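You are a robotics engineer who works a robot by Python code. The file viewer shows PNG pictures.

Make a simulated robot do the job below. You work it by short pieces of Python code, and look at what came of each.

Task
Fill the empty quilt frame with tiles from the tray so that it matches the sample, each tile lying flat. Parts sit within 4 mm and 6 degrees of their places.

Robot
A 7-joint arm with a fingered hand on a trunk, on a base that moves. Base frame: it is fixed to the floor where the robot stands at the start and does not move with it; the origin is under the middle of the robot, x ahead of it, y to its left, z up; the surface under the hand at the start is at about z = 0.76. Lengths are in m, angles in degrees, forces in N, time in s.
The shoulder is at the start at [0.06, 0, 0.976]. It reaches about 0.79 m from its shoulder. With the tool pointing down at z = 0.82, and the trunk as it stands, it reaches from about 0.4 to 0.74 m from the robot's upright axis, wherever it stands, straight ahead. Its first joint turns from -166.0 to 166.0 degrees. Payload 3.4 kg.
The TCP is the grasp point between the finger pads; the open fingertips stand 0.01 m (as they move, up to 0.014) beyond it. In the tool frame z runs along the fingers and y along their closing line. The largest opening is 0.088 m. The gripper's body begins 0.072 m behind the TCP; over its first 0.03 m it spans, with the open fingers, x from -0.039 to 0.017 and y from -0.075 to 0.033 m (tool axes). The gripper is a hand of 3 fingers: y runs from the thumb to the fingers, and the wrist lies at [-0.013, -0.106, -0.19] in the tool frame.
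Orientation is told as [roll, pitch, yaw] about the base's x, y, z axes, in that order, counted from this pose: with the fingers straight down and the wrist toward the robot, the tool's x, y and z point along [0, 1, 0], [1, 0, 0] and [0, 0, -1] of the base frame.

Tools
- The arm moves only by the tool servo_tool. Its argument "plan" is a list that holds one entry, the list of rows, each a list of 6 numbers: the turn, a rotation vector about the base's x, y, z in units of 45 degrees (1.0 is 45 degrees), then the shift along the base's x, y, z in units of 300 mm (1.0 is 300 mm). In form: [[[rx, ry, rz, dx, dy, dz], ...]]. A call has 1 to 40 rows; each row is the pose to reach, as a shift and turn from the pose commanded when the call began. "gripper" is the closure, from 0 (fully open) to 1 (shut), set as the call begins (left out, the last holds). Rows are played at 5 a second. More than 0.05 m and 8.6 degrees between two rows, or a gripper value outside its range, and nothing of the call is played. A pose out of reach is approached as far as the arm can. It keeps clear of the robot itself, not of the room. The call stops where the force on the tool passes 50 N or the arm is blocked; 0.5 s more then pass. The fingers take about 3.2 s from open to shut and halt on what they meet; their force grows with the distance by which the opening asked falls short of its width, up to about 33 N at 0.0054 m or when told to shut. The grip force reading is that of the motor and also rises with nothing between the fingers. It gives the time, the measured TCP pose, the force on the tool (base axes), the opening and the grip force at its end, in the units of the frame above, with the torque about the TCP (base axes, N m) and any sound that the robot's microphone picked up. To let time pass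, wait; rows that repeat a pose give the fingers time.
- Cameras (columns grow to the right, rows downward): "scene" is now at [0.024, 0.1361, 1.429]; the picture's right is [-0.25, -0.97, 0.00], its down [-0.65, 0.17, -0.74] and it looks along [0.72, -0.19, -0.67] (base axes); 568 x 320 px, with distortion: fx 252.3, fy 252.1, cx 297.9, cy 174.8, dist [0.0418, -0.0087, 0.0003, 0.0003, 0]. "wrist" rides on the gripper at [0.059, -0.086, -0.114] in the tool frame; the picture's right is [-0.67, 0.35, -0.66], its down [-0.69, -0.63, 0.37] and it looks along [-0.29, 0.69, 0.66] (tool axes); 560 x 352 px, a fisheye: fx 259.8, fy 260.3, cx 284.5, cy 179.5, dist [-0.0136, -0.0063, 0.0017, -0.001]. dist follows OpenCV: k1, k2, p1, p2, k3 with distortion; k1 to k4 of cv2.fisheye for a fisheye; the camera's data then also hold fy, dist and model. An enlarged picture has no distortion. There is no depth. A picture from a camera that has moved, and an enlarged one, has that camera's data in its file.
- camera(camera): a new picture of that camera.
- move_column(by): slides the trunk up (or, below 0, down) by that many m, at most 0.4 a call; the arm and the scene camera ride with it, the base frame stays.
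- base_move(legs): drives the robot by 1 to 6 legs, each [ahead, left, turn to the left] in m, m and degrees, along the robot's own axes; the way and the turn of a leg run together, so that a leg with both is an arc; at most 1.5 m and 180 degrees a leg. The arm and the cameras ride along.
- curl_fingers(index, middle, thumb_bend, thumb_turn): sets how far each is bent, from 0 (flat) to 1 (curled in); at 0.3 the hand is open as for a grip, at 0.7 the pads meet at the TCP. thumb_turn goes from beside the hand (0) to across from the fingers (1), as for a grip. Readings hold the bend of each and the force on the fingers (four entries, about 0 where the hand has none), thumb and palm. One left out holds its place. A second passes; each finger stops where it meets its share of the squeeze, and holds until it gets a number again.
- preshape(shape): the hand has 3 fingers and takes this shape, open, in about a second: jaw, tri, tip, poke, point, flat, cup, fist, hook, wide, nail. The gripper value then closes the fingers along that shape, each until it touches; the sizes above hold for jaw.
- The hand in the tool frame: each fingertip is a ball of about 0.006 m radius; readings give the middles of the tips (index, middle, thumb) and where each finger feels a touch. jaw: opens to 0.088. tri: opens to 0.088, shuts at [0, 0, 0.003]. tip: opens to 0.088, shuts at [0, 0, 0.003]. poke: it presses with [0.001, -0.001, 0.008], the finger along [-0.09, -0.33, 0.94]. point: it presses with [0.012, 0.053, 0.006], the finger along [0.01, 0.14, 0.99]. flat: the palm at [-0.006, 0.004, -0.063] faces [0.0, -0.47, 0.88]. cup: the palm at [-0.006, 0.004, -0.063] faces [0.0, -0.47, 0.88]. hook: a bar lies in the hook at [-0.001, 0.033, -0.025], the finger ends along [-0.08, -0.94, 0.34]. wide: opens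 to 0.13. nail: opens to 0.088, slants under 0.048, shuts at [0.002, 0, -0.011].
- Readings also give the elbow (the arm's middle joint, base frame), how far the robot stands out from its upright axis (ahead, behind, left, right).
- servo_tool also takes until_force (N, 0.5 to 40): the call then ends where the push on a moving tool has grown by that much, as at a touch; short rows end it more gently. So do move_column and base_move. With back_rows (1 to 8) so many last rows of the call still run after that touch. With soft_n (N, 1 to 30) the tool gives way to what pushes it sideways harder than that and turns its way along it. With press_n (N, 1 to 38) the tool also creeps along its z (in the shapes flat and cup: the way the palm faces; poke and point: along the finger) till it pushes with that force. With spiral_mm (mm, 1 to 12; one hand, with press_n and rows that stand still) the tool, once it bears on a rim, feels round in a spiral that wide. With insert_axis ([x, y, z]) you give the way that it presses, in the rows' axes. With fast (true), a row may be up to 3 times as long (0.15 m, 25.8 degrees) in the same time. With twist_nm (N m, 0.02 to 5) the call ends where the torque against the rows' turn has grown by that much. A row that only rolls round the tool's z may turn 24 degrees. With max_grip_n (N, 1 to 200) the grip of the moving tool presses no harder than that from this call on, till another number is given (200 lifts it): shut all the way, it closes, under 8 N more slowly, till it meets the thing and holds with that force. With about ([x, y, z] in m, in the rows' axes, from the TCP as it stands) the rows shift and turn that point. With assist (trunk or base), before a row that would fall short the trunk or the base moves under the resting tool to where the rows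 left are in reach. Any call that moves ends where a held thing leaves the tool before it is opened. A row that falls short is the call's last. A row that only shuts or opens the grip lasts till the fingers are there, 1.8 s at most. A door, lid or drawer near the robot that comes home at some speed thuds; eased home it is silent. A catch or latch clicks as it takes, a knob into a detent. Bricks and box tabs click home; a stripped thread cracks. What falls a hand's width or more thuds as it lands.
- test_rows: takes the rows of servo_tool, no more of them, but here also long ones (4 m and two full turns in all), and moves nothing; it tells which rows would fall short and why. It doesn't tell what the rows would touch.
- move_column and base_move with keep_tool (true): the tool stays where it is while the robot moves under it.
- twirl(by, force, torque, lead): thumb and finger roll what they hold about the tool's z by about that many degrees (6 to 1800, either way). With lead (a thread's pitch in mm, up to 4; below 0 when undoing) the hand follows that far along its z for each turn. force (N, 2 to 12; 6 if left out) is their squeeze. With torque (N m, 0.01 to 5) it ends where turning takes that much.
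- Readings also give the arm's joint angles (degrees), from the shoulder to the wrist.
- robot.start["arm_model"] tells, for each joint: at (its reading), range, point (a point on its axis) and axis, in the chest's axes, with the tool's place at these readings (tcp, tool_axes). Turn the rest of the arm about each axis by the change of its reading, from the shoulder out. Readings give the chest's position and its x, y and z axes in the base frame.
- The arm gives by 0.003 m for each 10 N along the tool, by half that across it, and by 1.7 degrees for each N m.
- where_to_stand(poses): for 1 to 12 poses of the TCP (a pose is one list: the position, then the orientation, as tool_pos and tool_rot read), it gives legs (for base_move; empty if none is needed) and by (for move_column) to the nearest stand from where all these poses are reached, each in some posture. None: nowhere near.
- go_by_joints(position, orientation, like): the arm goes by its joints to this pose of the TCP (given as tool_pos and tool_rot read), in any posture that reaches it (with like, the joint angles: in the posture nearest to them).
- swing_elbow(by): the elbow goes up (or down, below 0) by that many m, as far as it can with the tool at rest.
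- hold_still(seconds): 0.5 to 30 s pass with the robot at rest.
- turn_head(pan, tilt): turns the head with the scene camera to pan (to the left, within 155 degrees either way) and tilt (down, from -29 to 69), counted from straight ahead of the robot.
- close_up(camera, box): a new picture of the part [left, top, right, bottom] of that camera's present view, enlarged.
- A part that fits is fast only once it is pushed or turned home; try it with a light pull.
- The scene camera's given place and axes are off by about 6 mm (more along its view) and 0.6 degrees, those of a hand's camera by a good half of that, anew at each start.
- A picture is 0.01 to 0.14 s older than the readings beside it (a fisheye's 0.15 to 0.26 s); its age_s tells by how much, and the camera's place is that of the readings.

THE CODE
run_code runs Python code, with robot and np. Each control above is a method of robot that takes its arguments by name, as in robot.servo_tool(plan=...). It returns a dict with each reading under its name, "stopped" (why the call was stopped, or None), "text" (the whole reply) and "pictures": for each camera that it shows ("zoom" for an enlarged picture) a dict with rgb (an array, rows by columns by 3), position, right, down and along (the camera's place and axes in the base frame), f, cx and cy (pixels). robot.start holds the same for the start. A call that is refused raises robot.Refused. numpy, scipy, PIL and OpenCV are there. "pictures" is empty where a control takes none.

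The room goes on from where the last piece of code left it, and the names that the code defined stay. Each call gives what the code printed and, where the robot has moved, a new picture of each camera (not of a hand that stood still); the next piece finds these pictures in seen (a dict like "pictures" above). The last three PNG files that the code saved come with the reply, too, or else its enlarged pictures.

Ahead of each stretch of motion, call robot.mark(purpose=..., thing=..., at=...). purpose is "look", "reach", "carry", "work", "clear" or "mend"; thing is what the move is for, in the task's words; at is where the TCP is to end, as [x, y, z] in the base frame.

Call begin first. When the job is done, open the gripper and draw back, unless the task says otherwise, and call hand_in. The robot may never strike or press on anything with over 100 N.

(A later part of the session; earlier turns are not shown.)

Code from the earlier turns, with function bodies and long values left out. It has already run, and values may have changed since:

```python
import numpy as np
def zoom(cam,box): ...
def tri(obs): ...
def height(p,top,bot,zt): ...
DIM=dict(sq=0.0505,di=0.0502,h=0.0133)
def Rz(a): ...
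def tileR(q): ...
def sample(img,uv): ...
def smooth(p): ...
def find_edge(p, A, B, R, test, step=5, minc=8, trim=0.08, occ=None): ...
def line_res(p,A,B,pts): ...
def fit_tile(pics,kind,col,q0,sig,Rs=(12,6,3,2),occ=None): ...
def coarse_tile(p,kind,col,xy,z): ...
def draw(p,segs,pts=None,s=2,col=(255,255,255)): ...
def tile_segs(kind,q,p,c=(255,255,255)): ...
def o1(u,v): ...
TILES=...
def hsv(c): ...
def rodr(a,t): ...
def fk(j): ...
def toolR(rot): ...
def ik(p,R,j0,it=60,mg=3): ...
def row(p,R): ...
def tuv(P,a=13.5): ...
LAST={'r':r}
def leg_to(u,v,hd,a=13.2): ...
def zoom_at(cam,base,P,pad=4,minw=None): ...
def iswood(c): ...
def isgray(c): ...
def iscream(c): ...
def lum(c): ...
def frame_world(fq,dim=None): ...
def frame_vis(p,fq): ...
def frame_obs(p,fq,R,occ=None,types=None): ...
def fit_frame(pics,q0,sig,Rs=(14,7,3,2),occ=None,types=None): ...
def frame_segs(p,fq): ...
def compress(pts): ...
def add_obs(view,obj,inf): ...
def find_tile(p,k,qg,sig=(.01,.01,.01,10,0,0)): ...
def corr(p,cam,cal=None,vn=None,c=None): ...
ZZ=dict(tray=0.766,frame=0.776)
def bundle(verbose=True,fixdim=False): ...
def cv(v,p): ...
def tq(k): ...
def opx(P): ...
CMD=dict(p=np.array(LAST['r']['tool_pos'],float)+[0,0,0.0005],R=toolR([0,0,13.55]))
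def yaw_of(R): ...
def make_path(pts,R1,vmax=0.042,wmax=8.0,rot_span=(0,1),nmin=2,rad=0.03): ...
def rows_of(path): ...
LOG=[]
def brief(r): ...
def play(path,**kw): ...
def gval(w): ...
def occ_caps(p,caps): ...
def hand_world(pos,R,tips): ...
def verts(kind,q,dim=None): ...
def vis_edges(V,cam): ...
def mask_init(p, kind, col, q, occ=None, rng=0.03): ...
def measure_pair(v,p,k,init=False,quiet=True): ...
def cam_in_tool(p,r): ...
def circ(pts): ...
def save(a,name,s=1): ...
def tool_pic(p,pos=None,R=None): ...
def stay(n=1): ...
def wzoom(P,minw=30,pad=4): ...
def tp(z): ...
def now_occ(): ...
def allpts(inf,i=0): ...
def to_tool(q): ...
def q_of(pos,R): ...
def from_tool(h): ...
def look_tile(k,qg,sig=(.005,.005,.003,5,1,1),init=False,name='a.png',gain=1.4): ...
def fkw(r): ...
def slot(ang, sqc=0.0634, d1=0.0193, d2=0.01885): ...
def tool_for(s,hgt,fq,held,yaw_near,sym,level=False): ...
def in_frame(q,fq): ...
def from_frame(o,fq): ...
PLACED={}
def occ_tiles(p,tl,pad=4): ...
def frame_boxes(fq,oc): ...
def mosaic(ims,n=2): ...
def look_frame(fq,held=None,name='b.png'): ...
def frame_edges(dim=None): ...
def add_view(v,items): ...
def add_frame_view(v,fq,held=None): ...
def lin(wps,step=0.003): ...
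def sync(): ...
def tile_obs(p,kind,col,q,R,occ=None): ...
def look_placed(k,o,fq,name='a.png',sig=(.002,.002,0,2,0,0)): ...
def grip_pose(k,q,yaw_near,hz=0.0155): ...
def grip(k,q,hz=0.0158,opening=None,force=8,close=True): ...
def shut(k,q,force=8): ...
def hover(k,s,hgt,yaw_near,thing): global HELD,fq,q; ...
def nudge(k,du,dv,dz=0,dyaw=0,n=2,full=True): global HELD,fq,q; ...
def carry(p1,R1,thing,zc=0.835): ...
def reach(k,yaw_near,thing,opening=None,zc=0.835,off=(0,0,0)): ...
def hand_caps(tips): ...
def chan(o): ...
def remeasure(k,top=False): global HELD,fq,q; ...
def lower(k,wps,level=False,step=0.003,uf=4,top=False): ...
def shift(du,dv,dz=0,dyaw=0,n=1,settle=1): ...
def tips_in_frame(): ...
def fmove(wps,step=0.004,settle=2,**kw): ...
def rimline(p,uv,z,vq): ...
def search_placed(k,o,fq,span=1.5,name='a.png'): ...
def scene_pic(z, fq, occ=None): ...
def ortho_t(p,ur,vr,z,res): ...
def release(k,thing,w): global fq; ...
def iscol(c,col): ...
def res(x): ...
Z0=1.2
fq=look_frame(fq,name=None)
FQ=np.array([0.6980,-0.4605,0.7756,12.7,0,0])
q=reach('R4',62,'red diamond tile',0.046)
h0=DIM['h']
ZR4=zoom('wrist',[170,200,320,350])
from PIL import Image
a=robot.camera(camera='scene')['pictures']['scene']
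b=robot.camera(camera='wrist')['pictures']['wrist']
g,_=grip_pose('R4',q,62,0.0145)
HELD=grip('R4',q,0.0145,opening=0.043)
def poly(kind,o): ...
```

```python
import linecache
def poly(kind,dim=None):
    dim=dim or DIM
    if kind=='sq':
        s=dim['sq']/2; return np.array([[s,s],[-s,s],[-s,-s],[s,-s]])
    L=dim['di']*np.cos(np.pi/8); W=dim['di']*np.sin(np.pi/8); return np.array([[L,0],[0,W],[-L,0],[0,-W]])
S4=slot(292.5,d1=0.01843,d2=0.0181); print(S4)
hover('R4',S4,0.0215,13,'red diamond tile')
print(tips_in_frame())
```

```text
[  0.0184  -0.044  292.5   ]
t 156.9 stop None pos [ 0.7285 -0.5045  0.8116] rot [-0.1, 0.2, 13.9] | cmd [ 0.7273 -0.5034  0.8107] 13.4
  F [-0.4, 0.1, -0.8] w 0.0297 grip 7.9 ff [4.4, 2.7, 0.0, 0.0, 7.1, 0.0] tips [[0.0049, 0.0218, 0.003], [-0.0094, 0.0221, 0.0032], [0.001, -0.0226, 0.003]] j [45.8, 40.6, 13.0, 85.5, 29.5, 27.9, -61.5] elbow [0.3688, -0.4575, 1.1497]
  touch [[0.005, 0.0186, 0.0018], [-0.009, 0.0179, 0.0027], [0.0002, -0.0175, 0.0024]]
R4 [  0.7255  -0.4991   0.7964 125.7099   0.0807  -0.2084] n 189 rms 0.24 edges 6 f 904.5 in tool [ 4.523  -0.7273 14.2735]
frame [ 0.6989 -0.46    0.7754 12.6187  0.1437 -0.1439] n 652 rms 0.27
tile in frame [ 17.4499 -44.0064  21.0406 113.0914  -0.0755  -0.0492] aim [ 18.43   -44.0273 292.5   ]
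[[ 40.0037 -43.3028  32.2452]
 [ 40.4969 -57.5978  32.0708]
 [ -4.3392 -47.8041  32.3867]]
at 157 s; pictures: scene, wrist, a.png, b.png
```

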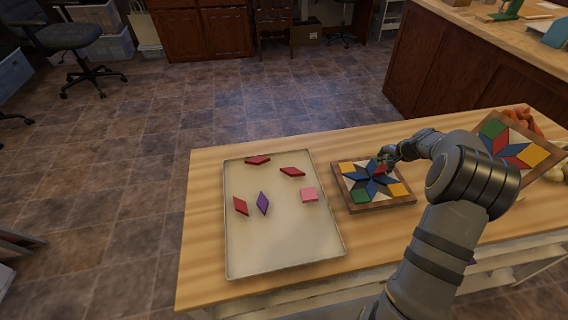

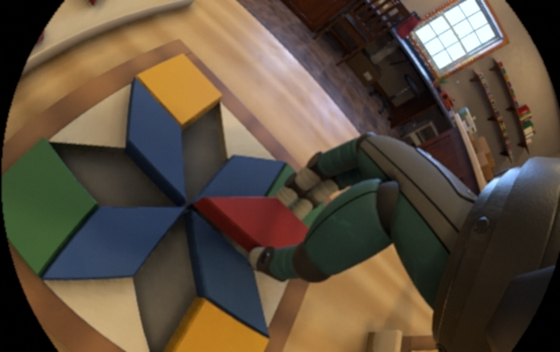

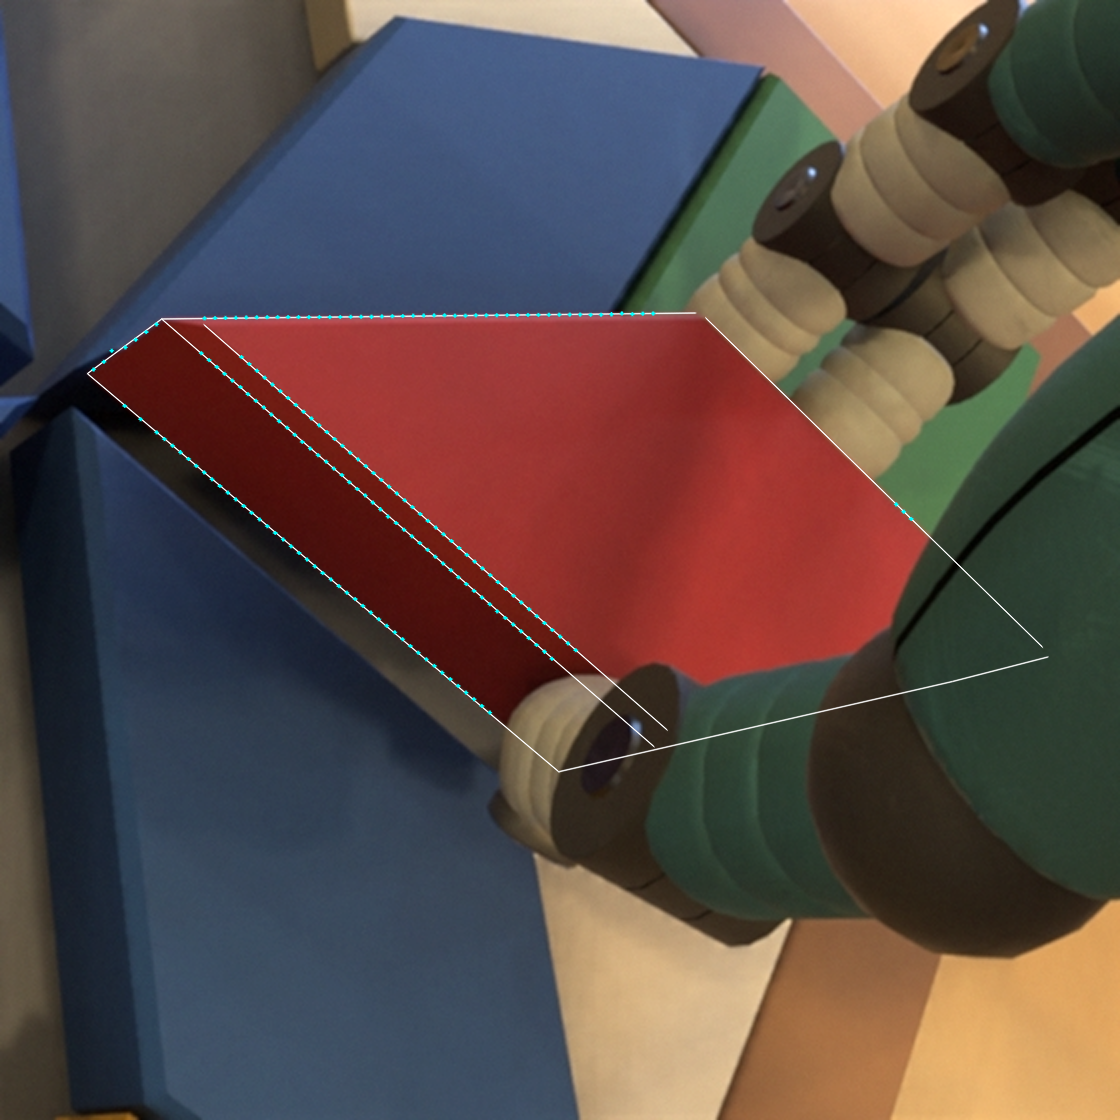

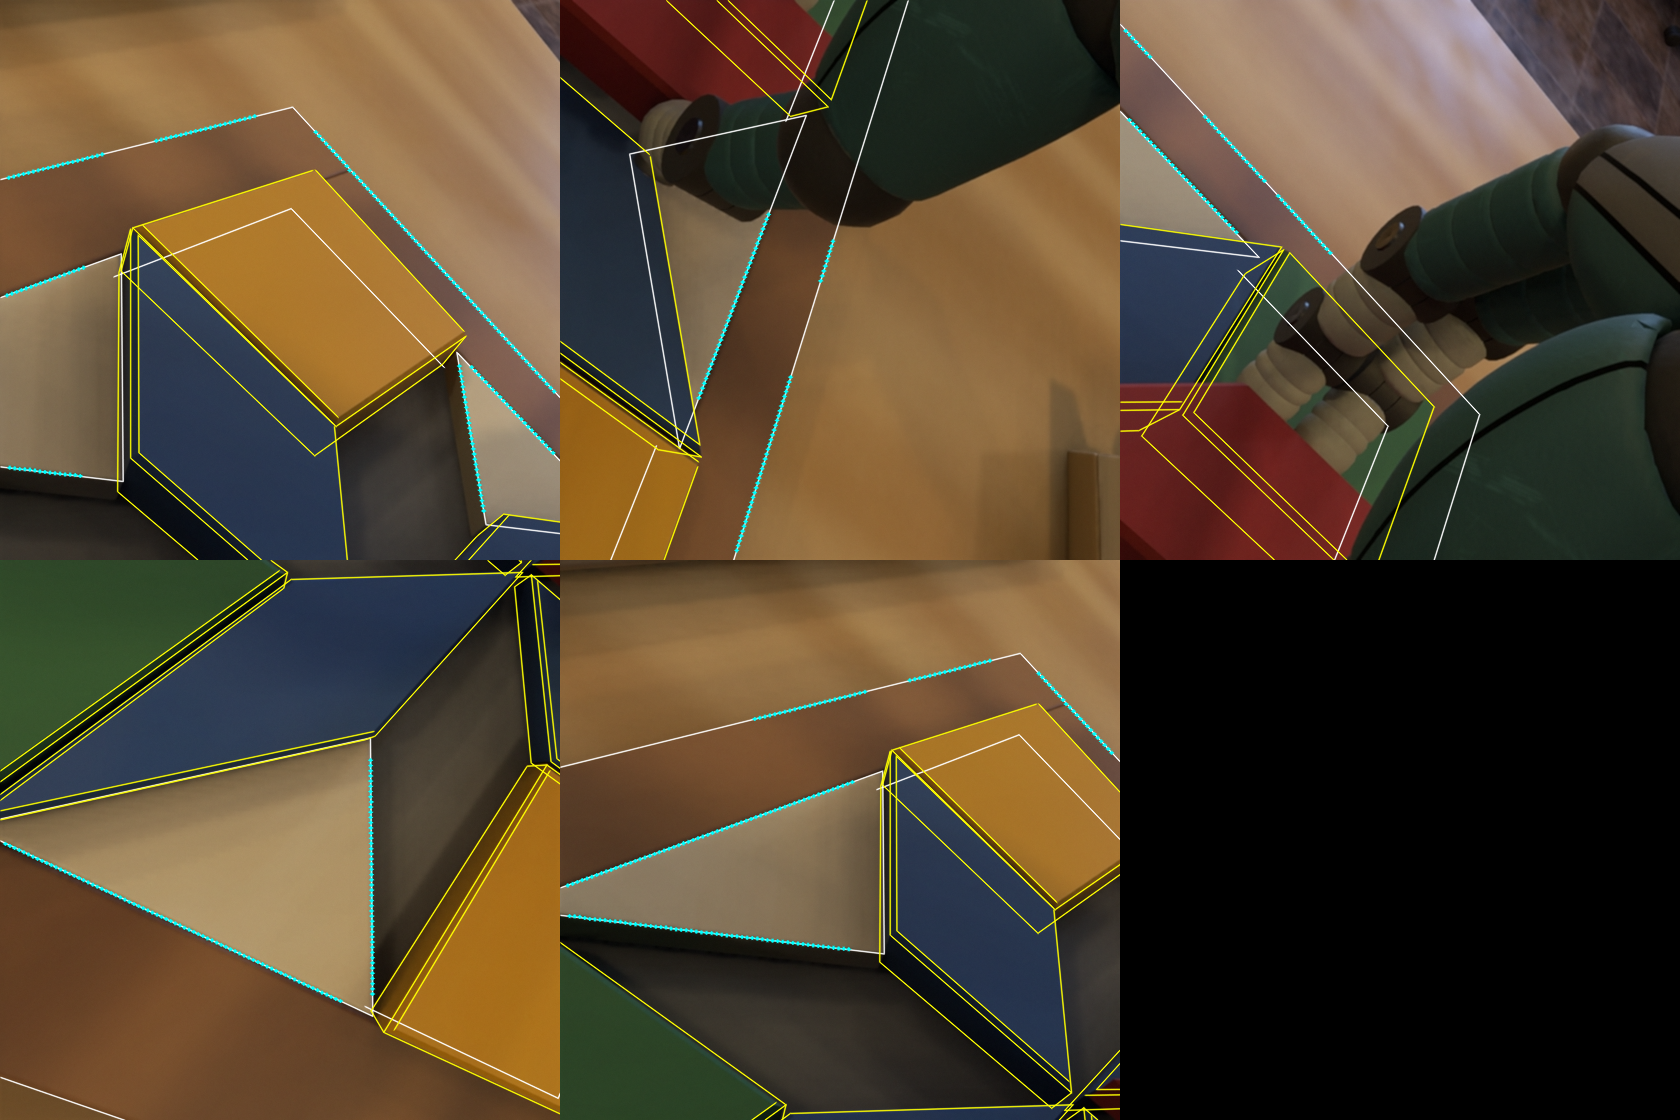

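```python
o=lower('R4',[(S4,0.018),(S4,0.0145)],uf=3)
print(tips_in_frame())
```

```text
t 158.6 stop None pos [ 0.7305 -0.5036  0.8051] rot [-0.2, 0.2, 13.4] | cmd [ 0.7282 -0.5032  0.8042] 12.8
  F [0.8, -0.3, -0.5] w 0.0315 grip 7.7 ff [4.1, 3.4, 0.0, 0.1, 7.5, 0.0] tips [[0.0049, 0.0218, 0.003], [-0.0094, 0.0221, 0.0032], [-0.0001, -0.0231, 0.0015]] j [45.6, 41.4, 13.1, 85.4, 29.6, 26.9, -61.4] elbow [0.3716, -0.4614, 1.1539]
  touch [[0.0046, 0.0186, 0.0034], [-0.0084, 0.0178, 0.0034], [-0.0001, -0.0173, 0.0023]] mean F [0.27, -0.18, 0.01]
frame [ 0.6985 -0.4602  0.7752 12.5055  0.1371 -0.1221] n 681 rms 0.26
tile in frame [ 19.0472 -43.7369  14.7785 111.1835  -0.0215  -0.0191] d1 19.05 d2 17.46 yaw err -1.32 n 168 rms 0.20 in tool [ 4.6066 -0.6895 14.1789]
[[ 41.5639 -43.3054  25.8981]
 [ 41.9379 -57.604   25.7239]
 [ -3.3054 -48.5365  27.5245]]
at 159 s; pictures: scene, wrist, a.png
```

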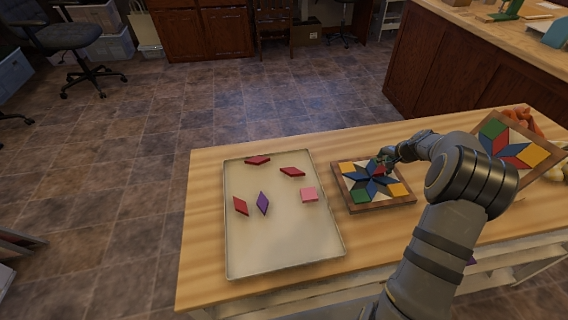

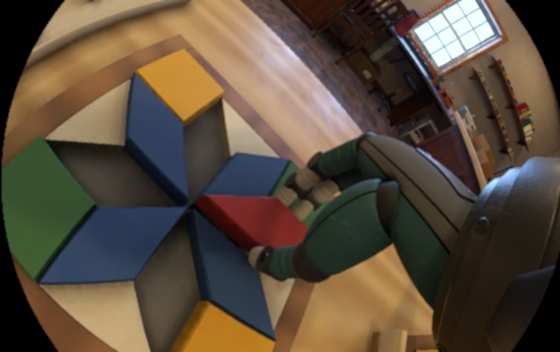

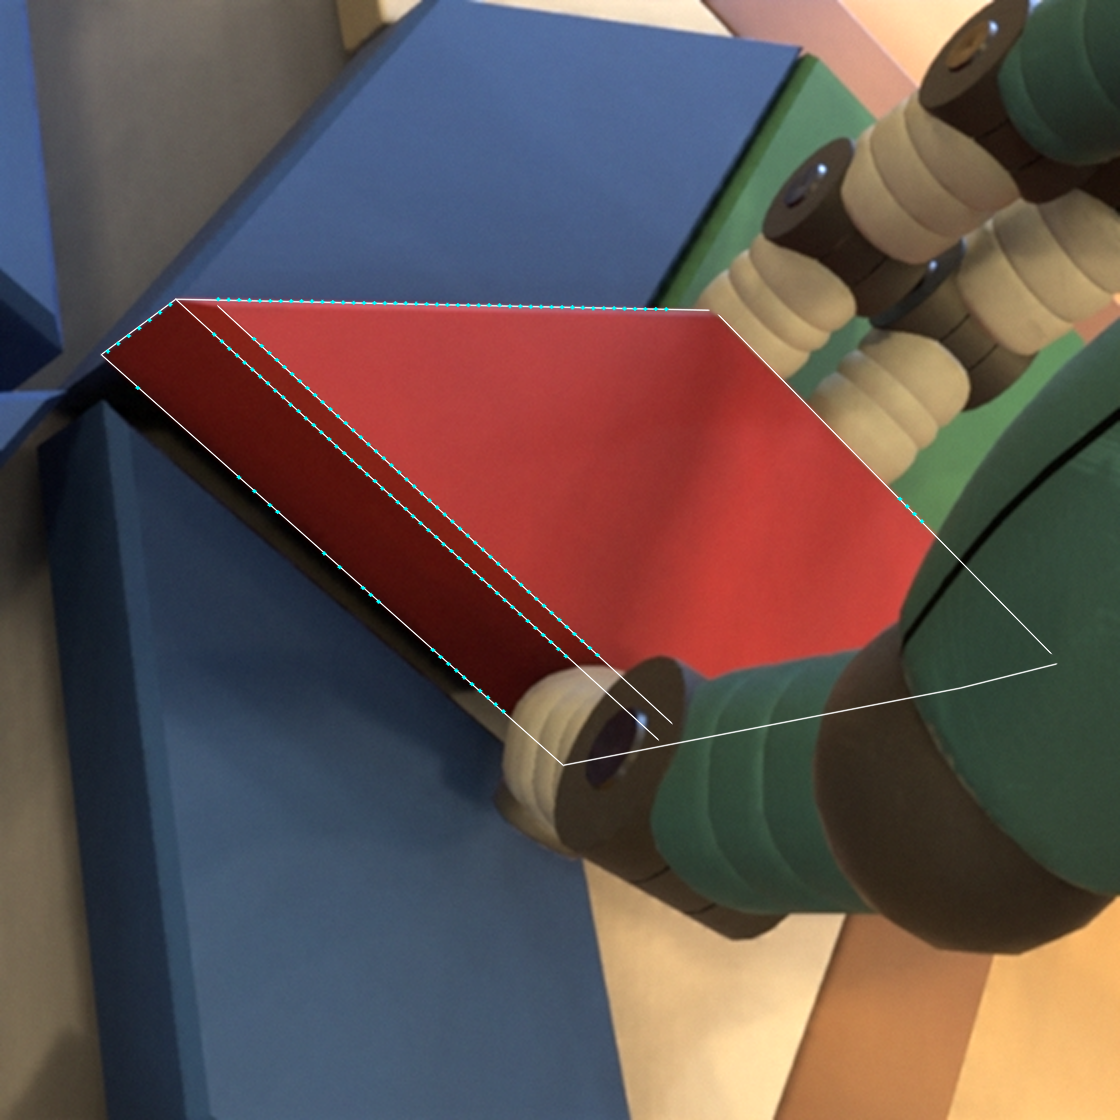

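```python
o=lower('R4',[(S4,0.014),(S4,0.0120)],uf=2.5)
print(tips_in_frame())
```

```text
t 159.5 stop None pos [ 0.7286 -0.5041  0.8043] rot [-0.2, 0.1, 14.8] | cmd [ 0.7278 -0.5035  0.8014] 14.12
  F [0.2, -0.9, -0.5] w 0.0316 grip 8.2 ff [4.2, 3.3, 0.1, 0.0, 7.5, 0.0] tips [[0.0049, 0.0218, 0.003], [-0.0094, 0.0221, 0.0032], [-0.0001, -0.0231, 0.0015]] j [46.5, 42.2, 13.9, 84.8, 29.6, 27.6, -63.1] elbow [0.3706, -0.4629, 1.1451]
  touch [[0.0054, 0.0179, 0.0032], [-0.0091, 0.0186, 0.0035], [0.0, -0.0178, 0.0024]] mean F [0.33, -0.25, -0.21]
frame [ 0.6979 -0.4601  0.7749 12.6439  0.1244 -0.0945] n 665 rms 0.25
tile in frame [ 18.7451 -44.7473  12.5329 113.8381  -0.0982   0.8134] d1 18.75 d2 18.39 yaw err 1.34 n 194 rms 0.68 in tool [ 4.173  -0.7893 14.0343]
[[ 41.3311 -43.4189  23.5178]
 [ 41.9992 -57.7067  23.3415]
 [ -3.4218 -49.5718  25.122 ]]
at 160 s; pictures: scene, wrist, a.png
```

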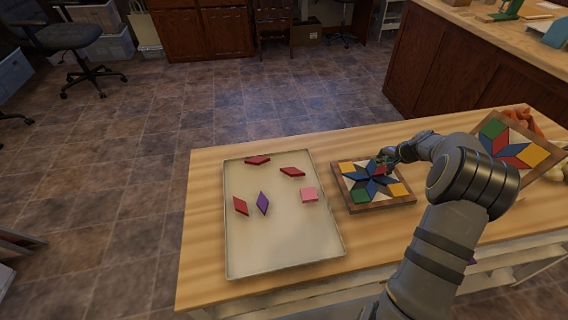

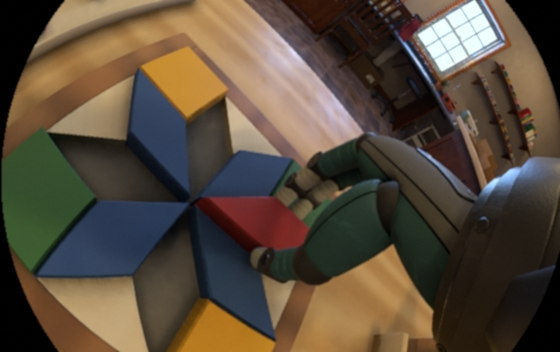

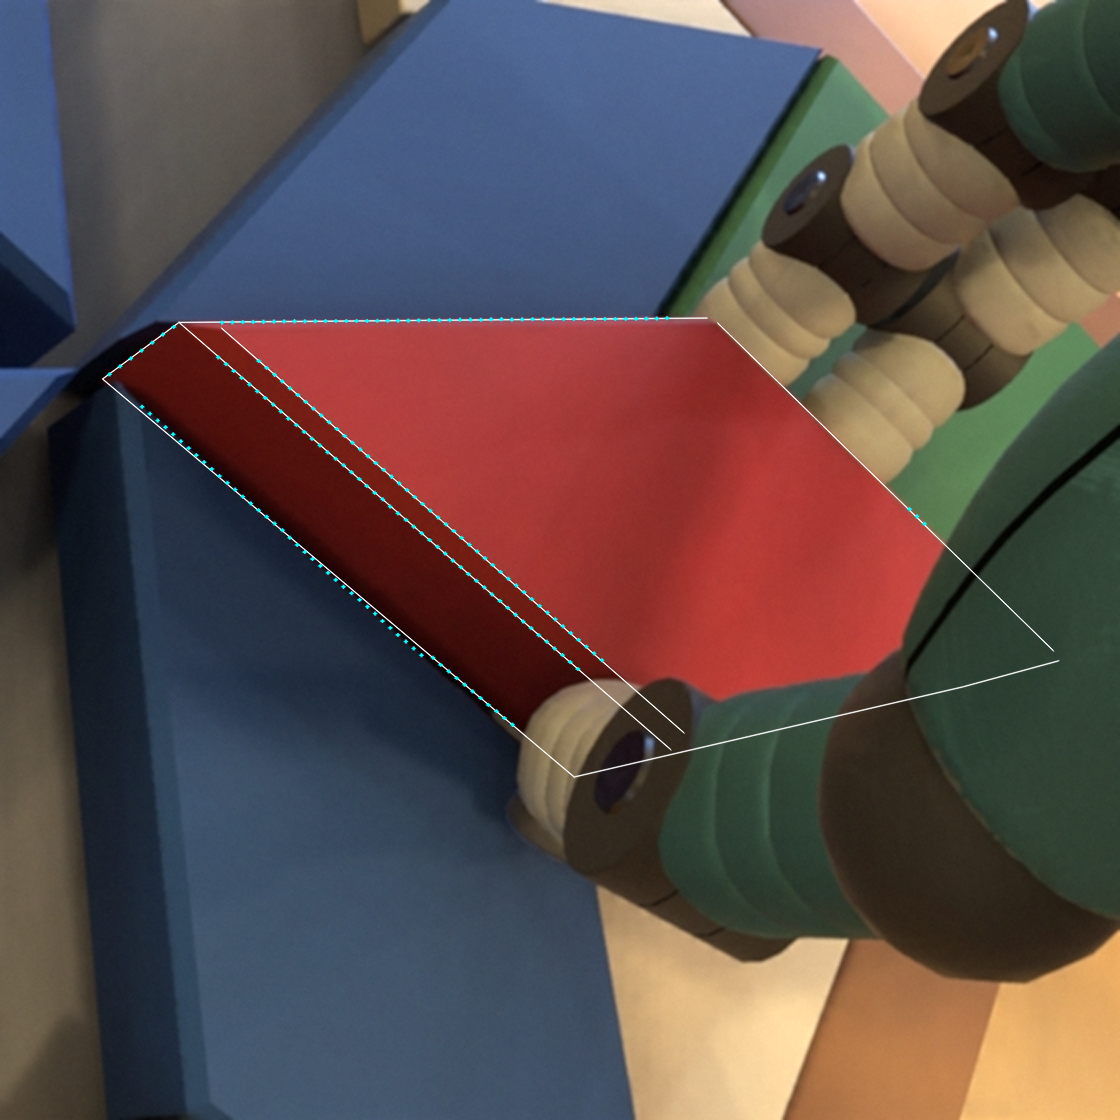

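```python
qq=from_tool(HELD); qq[4:]=0; HELD=to_tool(qq); HELD=(np.array([0.0046,-0.0007,0.0142]),HELD[1])
o=remeasure('R4',top=True)
def gaps(o):
    # clearance (mm) of a diamond's corners to the neighbours / triangles / rim
    P=(poly('di')*1000)@Rz(o[3])[:2,:2].T+o[:2]; out={}
    def sep(A,B):
        best=-1e9
        for X,Y in ((A,B),(B,A)):
            c=X.mean(0)
            for i in range(len(X)):
                e=X[(i+1)%len(X)]-X[i]; n=np.array([e[1],-e[0]])/np.linalg.norm(e)
                if n@(X[i]-c)<0: n=-n
                best=max(best,((Y-X[i])@n).min())
        return best
    for k,oo in PLACED.items():
        Q=(poly(TILES[k][0])*1000)@Rz(oo[3])[:2,:2].T+oo[:2]; s=sep(P,Q)
        if -10<s<3: out[k]=round(float(s),2)
    ap=DIM['ap']*1000; fi=DIM['fi']*1000
    for a in (0,90,180,270):
        T=np.array([[ap,0],[fi,fi-ap],[fi,ap-fi]])@Rz(a)[:2,:2].T; s=sep(P,T)
        if s<3: out['tri%d'%a]=round(float(s),2)
    out['rim']=round(float(fi-np.abs(P).max()),2)
    return out
print(gaps(o), gaps(np.r_[S4[:2]*1000,0,S4[2]]))
```

```text
frame [ 0.6979 -0.4601  0.7749 12.644   0.1248 -0.0946] n 662 rms 0.24
tile in frame [ 18.8412 -44.7589  12.442  113.8913  -0.2038   0.8188] d1 18.84 d2 18.33 yaw err 1.39 n 141 rms 0.12 in tool [ 4.1586 -0.6932 14.1255]
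{'B3': 0.24, 'B4': 1.85, 'G1': -0.35, 'B2': 1.03, 'tri270': 0.62, 'rim': 1.32} {'B3': 0.87, 'B4': 2.05, 'G1': 1.12, 'B1': 2.03, 'B2': 0.98, 'tri270': 1.02, 'rim': 1.6}
at 160 s; pictures: a.png
```

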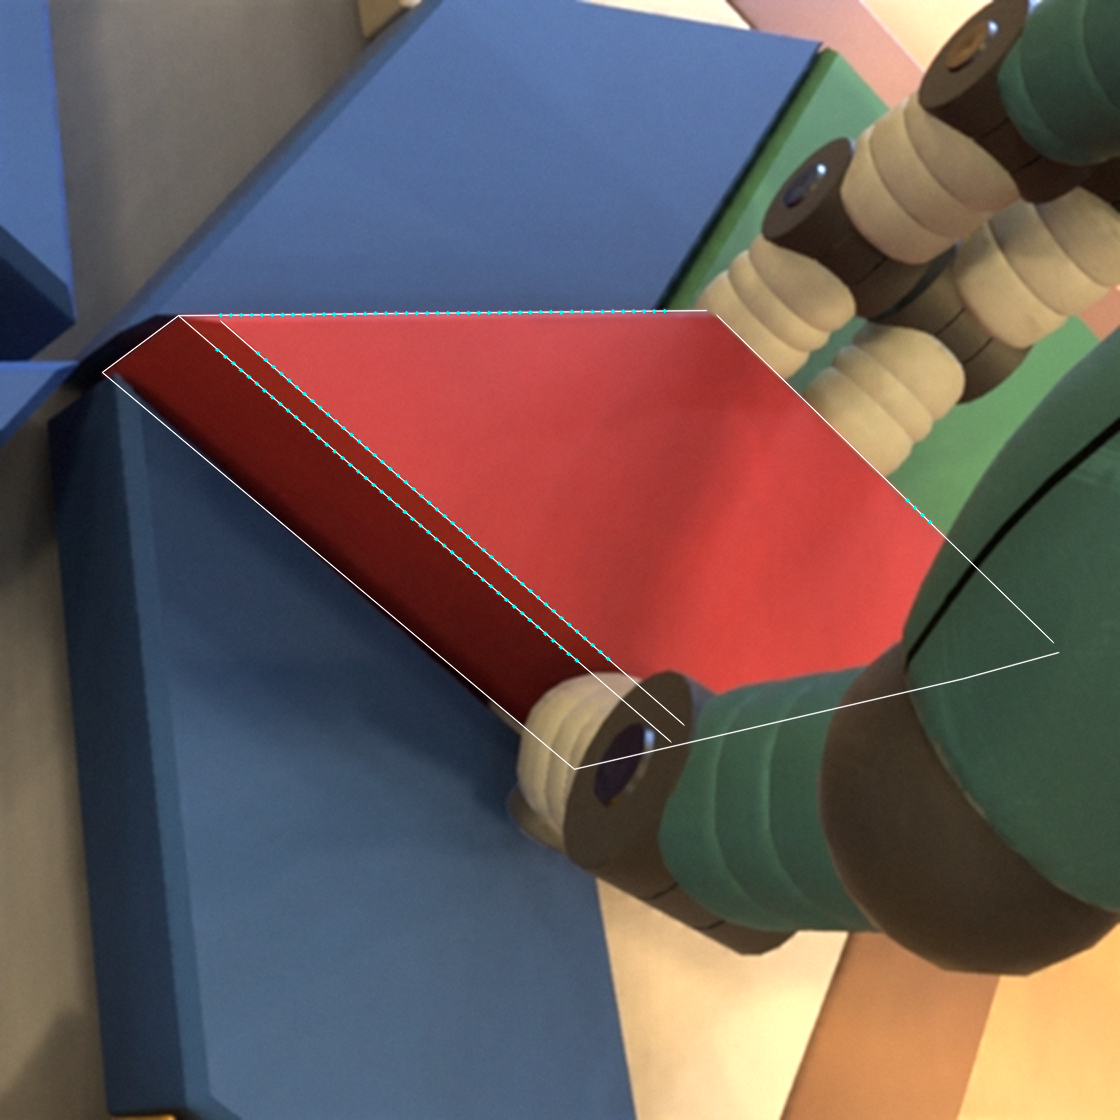

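```python
shift(-0.25,0.9,-0.3,-0.6,n=1,settle=2)
o=remeasure('R4',top=True); g_=gaps(o); print(g_)
if g_['tri270']>0.5 and g_['rim']>0.9 and min(g_.values())>-0.4:
    release('R4','red diamond tile',0.042)
    look_placed('R4',PLACED['R4'],fq,name='b.png',sig=(.002,.002,.002,2,2,2))
```

```text
t 160.2 stop None pos [ 0.7294 -0.5024  0.8029] rot [-0.2, 0.1, 14.4] | cmd [ 0.7273 -0.5027  0.8011] 13.52
  F [-0.3, 0.0, -0.6] w 0.0316 grip 7.9 ff [4.2, 3.2, 0.0, 0.0, 7.5, 0.1] tips [[0.0049, 0.0218, 0.003], [-0.0094, 0.0221, 0.0032], [-0.0001, -0.0231, 0.0015]] j [46.2, 42.0, 13.7, 85.2, 29.7, 27.0, -62.7] elbow [0.3724, -0.4619, 1.1495]
frame [ 0.6979 -0.46    0.7751 12.3175  0.1214 -0.0703] n 662 rms 0.25
tile in frame [ 18.881  -43.852   11.9301 113.7479  -0.1918   0.8567] d1 18.88 d2 17.66 yaw err 1.25 n 141 rms 0.12 in tool [ 4.17   -0.7117 14.1047]
{'B3': 0.41, 'B4': 1.54, 'G1': -0.28, 'B1': 2.58, 'B2': 0.38, 'tri270': 1.31, 'rim': 2.18}
t 161.5 stop None pos [ 0.7292 -0.5025  0.8027] rot [-0.2, 0.1, 14.4] | cmd [ 0.7273 -0.5027  0.8011] 13.52
  F [-0.4, -0.1, 0.7] w 0.0412 grip 0.0 ff [0.1, 0.3, 0.1, 0.0, 0.0, 0.0] tips [[0.0064, 0.0276, 0.0035], [-0.0093, 0.0268, 0.0039], [0.0, -0.0268, 0.0029]] j [46.3, 42.0, 13.8, 85.3, 29.7, 27.0, -62.8] elbow [0.3724, -0.4619, 1.1495]
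frame [ 0.6981 -0.4597  0.7754 12.3142  0.1265 -0.0551] n 656 rms 0.25
R4 lies at [ 18.6424 -43.7656   1.2021 112.8194   0.      -0.    ] d1 18.64 d2 17.76 yaw err 0.32 n 170 rms 0.13 edges 4
R4 lies at [ 18.7529 -43.7951   1.1226 112.7879   0.0534  -0.2344] n 170 rms 0.09 edges 4
[[ 46.8498 -41.1961  22.1655]
 [ 46.3801 -56.9102  21.7968]
 [ -7.4024 -48.739   22.8568]]
R4 lies at [ 18.9235 -43.866    0.9152 112.747   -0.029   -0.3553] n 171 rms 0.09 edges 4
at 162 s; pictures: scene, wrist, a.png, b.png
```

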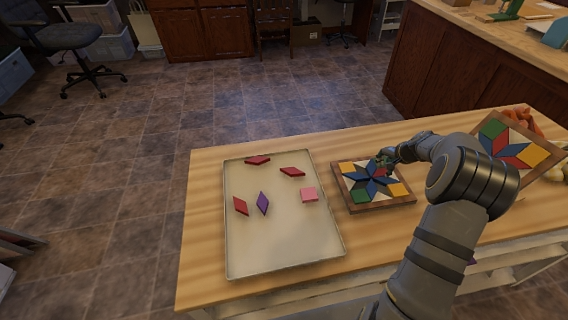

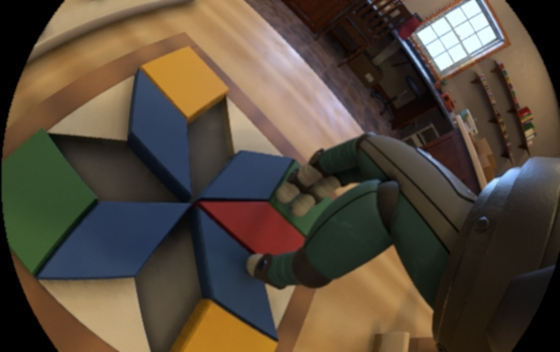

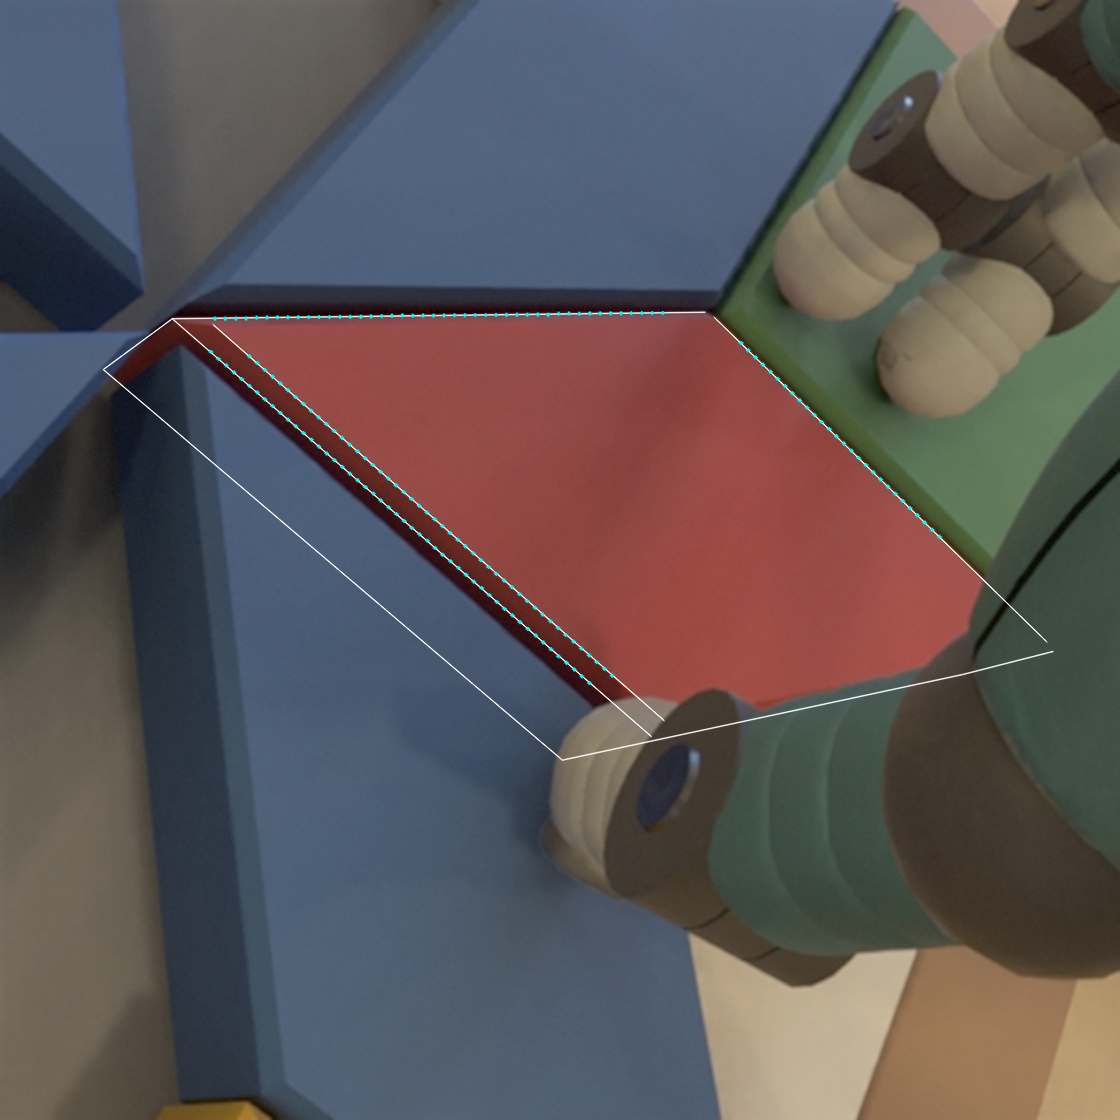

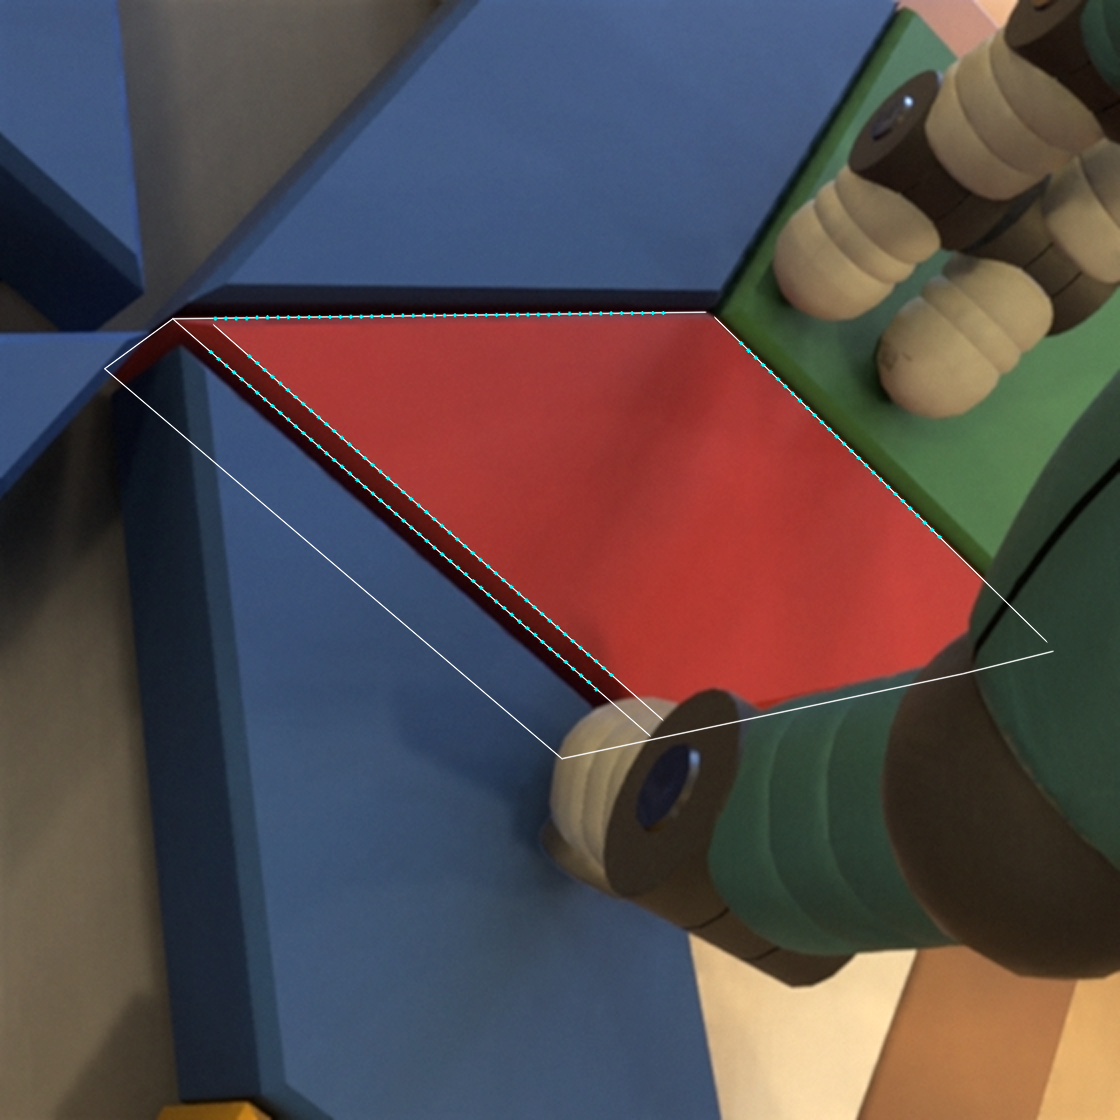

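```python
r=LAST['r']; print({k:v for k,v in r.items() if k not in('pictures','text')})
def wr(p,yaw): return np.array(p)+toolR([0,0,yaw])@[-0.013,-0.106,-0.19]
bx,by,bh=0.1398,-0.3752,13.7
am=robot.start['arm_model']; print(am if len(str(am))<2500 else str(am)[:2500])
```

```text
{'stopped': None, 'time': 161.5, 'tool_pos': [0.7292, -0.5025, 0.8027], 'tool_rot': [-0.2, 0.1, 14.4], 'ft_force': [-0.4, -0.1, 0.7], 'mean force': [-0.32, 0.08, 0.03], 'ft_torque': [-0.01, 0.02, -0.02], 'gripper_width': 0.0412, 'grasp_force': 0.0, 'shape': 'jaw', 'bend': [0.51, 0.51, 0.52, 1.0], 'finger forces': [0.1, 0.3, 0.1, 0.0, 0.0, 0.0], 'fingertips': [[0.0064, 0.0276, 0.0035], [-0.0093, 0.0268, 0.0039], [0.0, -0.0268, 0.0029]], 'touch': [None, [-0.0051, 0.0274, 0.0092], None], 'joint angles': [46.3, 42.0, 13.8, 85.3, 29.7, 27.0, -62.8], 'elbow': [0.3724, -0.4619, 1.1495], "joints allow a turn about the tool's z of": [130.0, -60.0], 'trunk travel left (down, up)': [-0.45, 0.14], 'robot x, y, heading': [0.1397, -0.3751, 13.7], 'stands out': [0.598, 0.267, 0.27, 0.329], 'chest position': [0.1411, -0.3732, 0.9764], 'chest axes': [[0.9722, 0.234, 0.0002], [-0.234, 0.9722, 0.0], [-0.0002, -0.0001, 1.0]], 'head pan, tilt': [-12.0, 47.9]}
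{'at': [47.66, -11.07, -7.23, 114.66, 33.78, 58.07, -68.6], 'range': [[-164.0, 164.0], [-84.0, 118.0], [-147.0, 147.0], [2.0, 147.0], [-164.0, 164.0], [-115.0, 115.0], [-172.0, 172.0]], 'point': [[0.0606, -0.0002, -0.1532], [0.0607, -0.0003, 0.0003], [0.0506, 0.0108, 0.077], [0.0465, 0.0091, 0.2624], [0.1067, -0.0765, 0.2721], [0.2261, -0.2434, 0.2221], [0.2681, -0.2434, 0.1661]], 'axis': [[-0.0007, 0.0003, -1.0], [0.7391, 0.6736, -0.0003], [-0.1287, 0.1417, 0.9815], [0.8165, 0.5769, 0.0238], [0.5653, -0.7902, -0.2369], [0.7442, 0.3646, 0.5597], [0.601, 0.0002, -0.7992]], 'slides': [False, False, False, False, False, False, False], 'tcp': [0.3318, -0.2307, 0.0322], 'tool_axes': [[0.0002, 1.0, 0.0003], [1.0, -0.0002, -0.001], [-0.001, 0.0003, -1.0]]}
at 162 s; pictures: none, as the robot has not moved
```

```python
poses={}
for k,y in (('R2',-36),('R3',-71),('R1',-11)):
    g,R=grip_pose(k,tq(k),y,0.0145); poses[k]=(g,yaw_of(R))
H0=(np.array([0.004,-0.0007,0.0142]),HELD[1])
for a,y in ((22.5,-77),(202.5,-77),(112.5,13)):
    p,R=tool_for(slot(a,d1=0.0184,d2=0.018),0.012,FQ,H0,y,180); poses[a]=(p,yaw_of(R))
for left,turn in ((0,0),(0.04,0),(0.06,0),(0.08,0),(0.10,0),(0.12,0),(0.15,0)):
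    c=np.array([0.1411,-0.3732,0.9764])+Rz(13.6)@[0,left,0]; S=c+Rz(13.6+turn)@[0.0607,0,0]
    print(left,turn,{k:(round(np.linalg.norm(wr(p,y)-S),3),round(np.linalg.norm(wr([p[0],p[1],0.84],y)-S),3),int(y-np.degrees(np.arctan2(*(wr(p,y)-S)[1::-1])))) for k,(p,y) in poses.items()})
print(poses)
for p_,R_,l in LOG[::6]: print(np.round(p_,3),round(yaw_of(R_)),l['joint angles'])
```

```text
0 0 {'R2': (np.float64(0.49), np.float64(0.492), -61), 'R3': (np.float64(0.532), np.float64(0.535), -121), 'R1': (np.float64(0.566), np.float64(0.569), -42), 22.5: (np.float64(0.498), np.float64(0.5), -80), 202.5: (np.float64(0.421), np.float64(0.424), -73), 112.5: (np.float64(0.385), np.float64(0.389), 28)}
0.04 0 {'R2': (np.float64(0.483), np.float64(0.486), -57), 'R3': (np.float64(0.509), np.float64(0.512), -118), 'R1': (np.float64(0.555), np.float64(0.558), -38), 22.5: (np.float64(0.507), np.float64(0.509), -75), 202.5: (np.float64(0.435), np.float64(0.438), -68), 112.5: (np.float64(0.406), np.float64(0.41), 33)}
0.06 0 {'R2': (np.float64(0.481), np.float64(0.483), -54), 'R3': (np.float64(0.498), np.float64(0.501), -116), 'R1': (np.float64(0.551), np.float64(0.553), -36), 22.5: (np.float64(0.512), np.float64(0.515), -73), 202.5: (np.float64(0.443), np.float64(0.446), -65), 112.5: (np.float64(0.418), np.float64(0.421), 35)}
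0.08 0 {'R2': (np.float64(0.479), np.float64(0.482), -52), 'R3': (np.float64(0.488), np.float64(0.491), -114), 'R1': (np.float64(0.547), np.float64(0.55), -34), 22.5: (np.float64(0.519), np.float64(0.521), -71), 202.5: (np.float64(0.452), np.float64(0.455), -63), 112.5: (np.float64(0.43), np.float64(0.433), 37)}
0.1 0 {'R2': (np.float64(0.479), np.float64(0.482), -49), 'R3': (np.float64(0.479), np.float64(0.482), -112), 'R1': (np.float64(0.544), np.float64(0.546), -32), 22.5: (np.float64(0.526), np.float64(0.528), -69), 202.5: (np.float64(0.461), np.float64(0.464), -61), 112.5: (np.float64(0.443), np.float64(0.446), 39)}
0.12 0 {'R2': (np.float64(0.479), np.float64(0.482), -47), 'R3': (np.float64(0.47), np.float64(0.473), -109), 'R1': (np.float64(0.541), np.float64(0.544), -30), 22.5: (np.float64(0.533), np.float64(0.536), -67), 202.5: (np.float64(0.471), np.float64(0.474), -59), 112.5: (np.float64(0.456), np.float64(0.459), 41)}
0.15 0 {'R2': (np.float64(0.481), np.float64(0.484), -43), 'R3': (np.float64(0.457), np.float64(0.461), -106), 'R1': (np.float64(0.539), np.float64(0.542), -27), 22.5: (np.float64(0.546), np.float64(0.548), -64), 202.5: (np.float64(0.488), np.float64(0.491), -56), 112.5: (np.float64(0.477), np.float64(0.479), 44)}
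{'R2': (array([ 0.7346, -0.1985,  0.7793]), np.float64(-36.01330418994138)), 'R3': (array([ 0.5832, -0.0416,  0.7793]), np.float64(-70.7627467885359)), 'R1': (array([ 0.7887, -0.0694,  0.7793]), np.float64(-11.147692056314382)), 22.5: (array([ 0.733 , -0.4345,  0.8018]), np.float64(-77.34564715631188)), 202.5: (array([ 0.6555, -0.4897,  0.8018]), np.float64(-77.34564715631187)), 112.5: (array([ 0.672 , -0.4255,  0.8018]), np.float64(12.654352843688121))}
[ 0.424 -0.182  0.812] 104 [11.1, 26.2, 17.3, 109.7, 39.7, 49.5, -113.3]
[ 0.417 -0.083  0.805] -22 [-96.4, 58.5, -70.9, 104.1, 26.5, 41.8, 60.3]
[ 0.652 -0.536  0.796] 13 [33.8, 46.8, -0.6, 76.5, 41.1, 31.0, -64.3]
[ 0.688 -0.515  0.798] -32 [-2.3, 57.4, -40.9, 70.6, 31.6, 28.3, 8.8]
[ 0.461 -0.292  0.779] -7 [-61.2, 23.9, -55.1, 135.5, 12.9, -1.5, 21.7]
[ 0.653 -0.45   0.796] 59 [28.4, 59.0, -2.8, 55.1, 43.9, 62.8, -94.9]
[ 0.79  -0.172  0.786] 21 [-5.1, 55.0, -14.7, 65.6, 37.3, 27.4, -35.6]
[ 0.775 -0.506  0.794] 12 [33.7, 59.9, -10.1, 54.3, 44.9, 43.0, -62.8]
[ 0.747 -0.384  0.802] 13 [30.4, 42.6, 5.2, 83.0, 31.2, 24.2, -52.5]
[ 0.732 -0.074  0.78 ] -15 [-42.0, 61.3, -44.5, 69.8, 16.4, 33.5, 41.8]
[ 0.605 -0.177  0.78 ] 61 [37.8, 33.8, 33.9, 111.1, 34.3, 23.9, -89.3]
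[ 0.749 -0.47   0.793] 57 [44.9, 64.3, 20.9, 48.6, 19.9, 64.2, -88.1]
[ 0.727 -0.503  0.811] 13 [45.8, 40.6, 13.0, 85.5, 29.5, 27.9, -61.5]
at 162 s; pictures: none, as the robot has not moved
```

```python
def up(k,z=0.835): p,y=poses[k]; return (np.array([p[0],p[1],z]),toolR([0,0,y]))
def dn(k): p,y=poses[k]; return (np.array(p),toolR([0,0,y]))
seq=[(CMD['p']+[0,0,0.035],CMD['R'])]
for k in ('R2',22.5,'R3',202.5,'R1',112.5):
    seq+=[up(k),dn(k)]
    print(k,robot.test_rows(plan=[rows_of(seq)])['text'][:900]); seq+=[up(k)]
```

```text
R2 every row is in reach
fingertips at the last pose, as now bent (base frame): [[0.762, -0.21, 0.777], [0.753, -0.222, 0.777], [0.714, -0.183, 0.778]]
22.5 every row is in reach
fingertips at the last pose, as now bent (base frame): [[0.747, -0.46, 0.8], [0.732, -0.463, 0.8], [0.728, -0.409, 0.801]]
R3 every row is in reach
fingertips at the last pose, as now bent (base frame): [[0.6, -0.066, 0.777], [0.585, -0.071, 0.777], [0.576, -0.017, 0.778]]
202.5 every row is in reach
fingertips at the last pose, as now bent (base frame): [[0.669, -0.515, 0.8], [0.655, -0.519, 0.8], [0.651, -0.464, 0.801]]
R1 every row is in reach
fingertips at the last pose, as now bent (base frame): [[0.818, -0.069, 0.777], [0.815, -0.084, 0.777], [0.764, -0.065, 0.778]]
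112.5 every row is in reach
fingertips at the last pose, as now bent (base frame): [[0.698, -0.414, 0.8], [0.702, -0.429, 0.8], [0.647, -0.432, 0.801]]
at 162 s; pictures: scene, wrist
```

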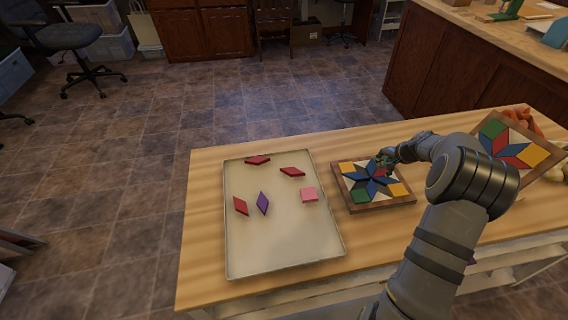

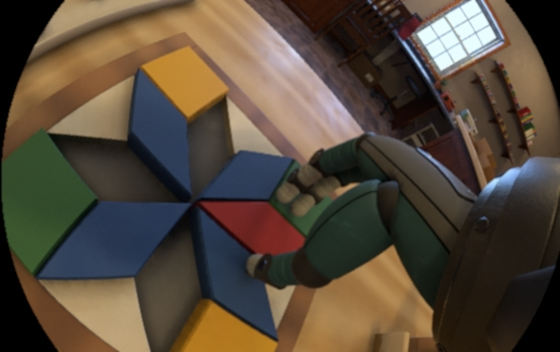

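```python
q=reach('R2',-36,'red diamond tile',opening=0.046)
```

```text
t 165.2 stop None pos [ 0.7351 -0.1987  0.8039] rot [-0.2, -0.2, -35.4] | cmd [ 0.7346 -0.1985  0.8043] -36.01
  F [0.3, 0.1, -1.0] w 0.0452 grip 0.1 ff [0.0, 0.0, 0.0, 0.1, 0.0, 0.1] tips [[0.0059, 0.0281, 0.0026], [-0.0093, 0.0288, 0.0024], [0.0004, -0.0295, 0.0019]] j [-43.1, 57.8, -50.5, 76.5, 11.4, 40.7, 58.1] elbow [0.348, -0.1825, 1.0965]
R2 [ 0.7364 -0.1955  0.7653 76.1706  0.1287 -0.0366] n 232 rms 0.1 edges 7 f 954.6 in tool [ 3.5318 -0.3332 38.9573]
at 165 s; pictures: scene, wrist, a.png
```

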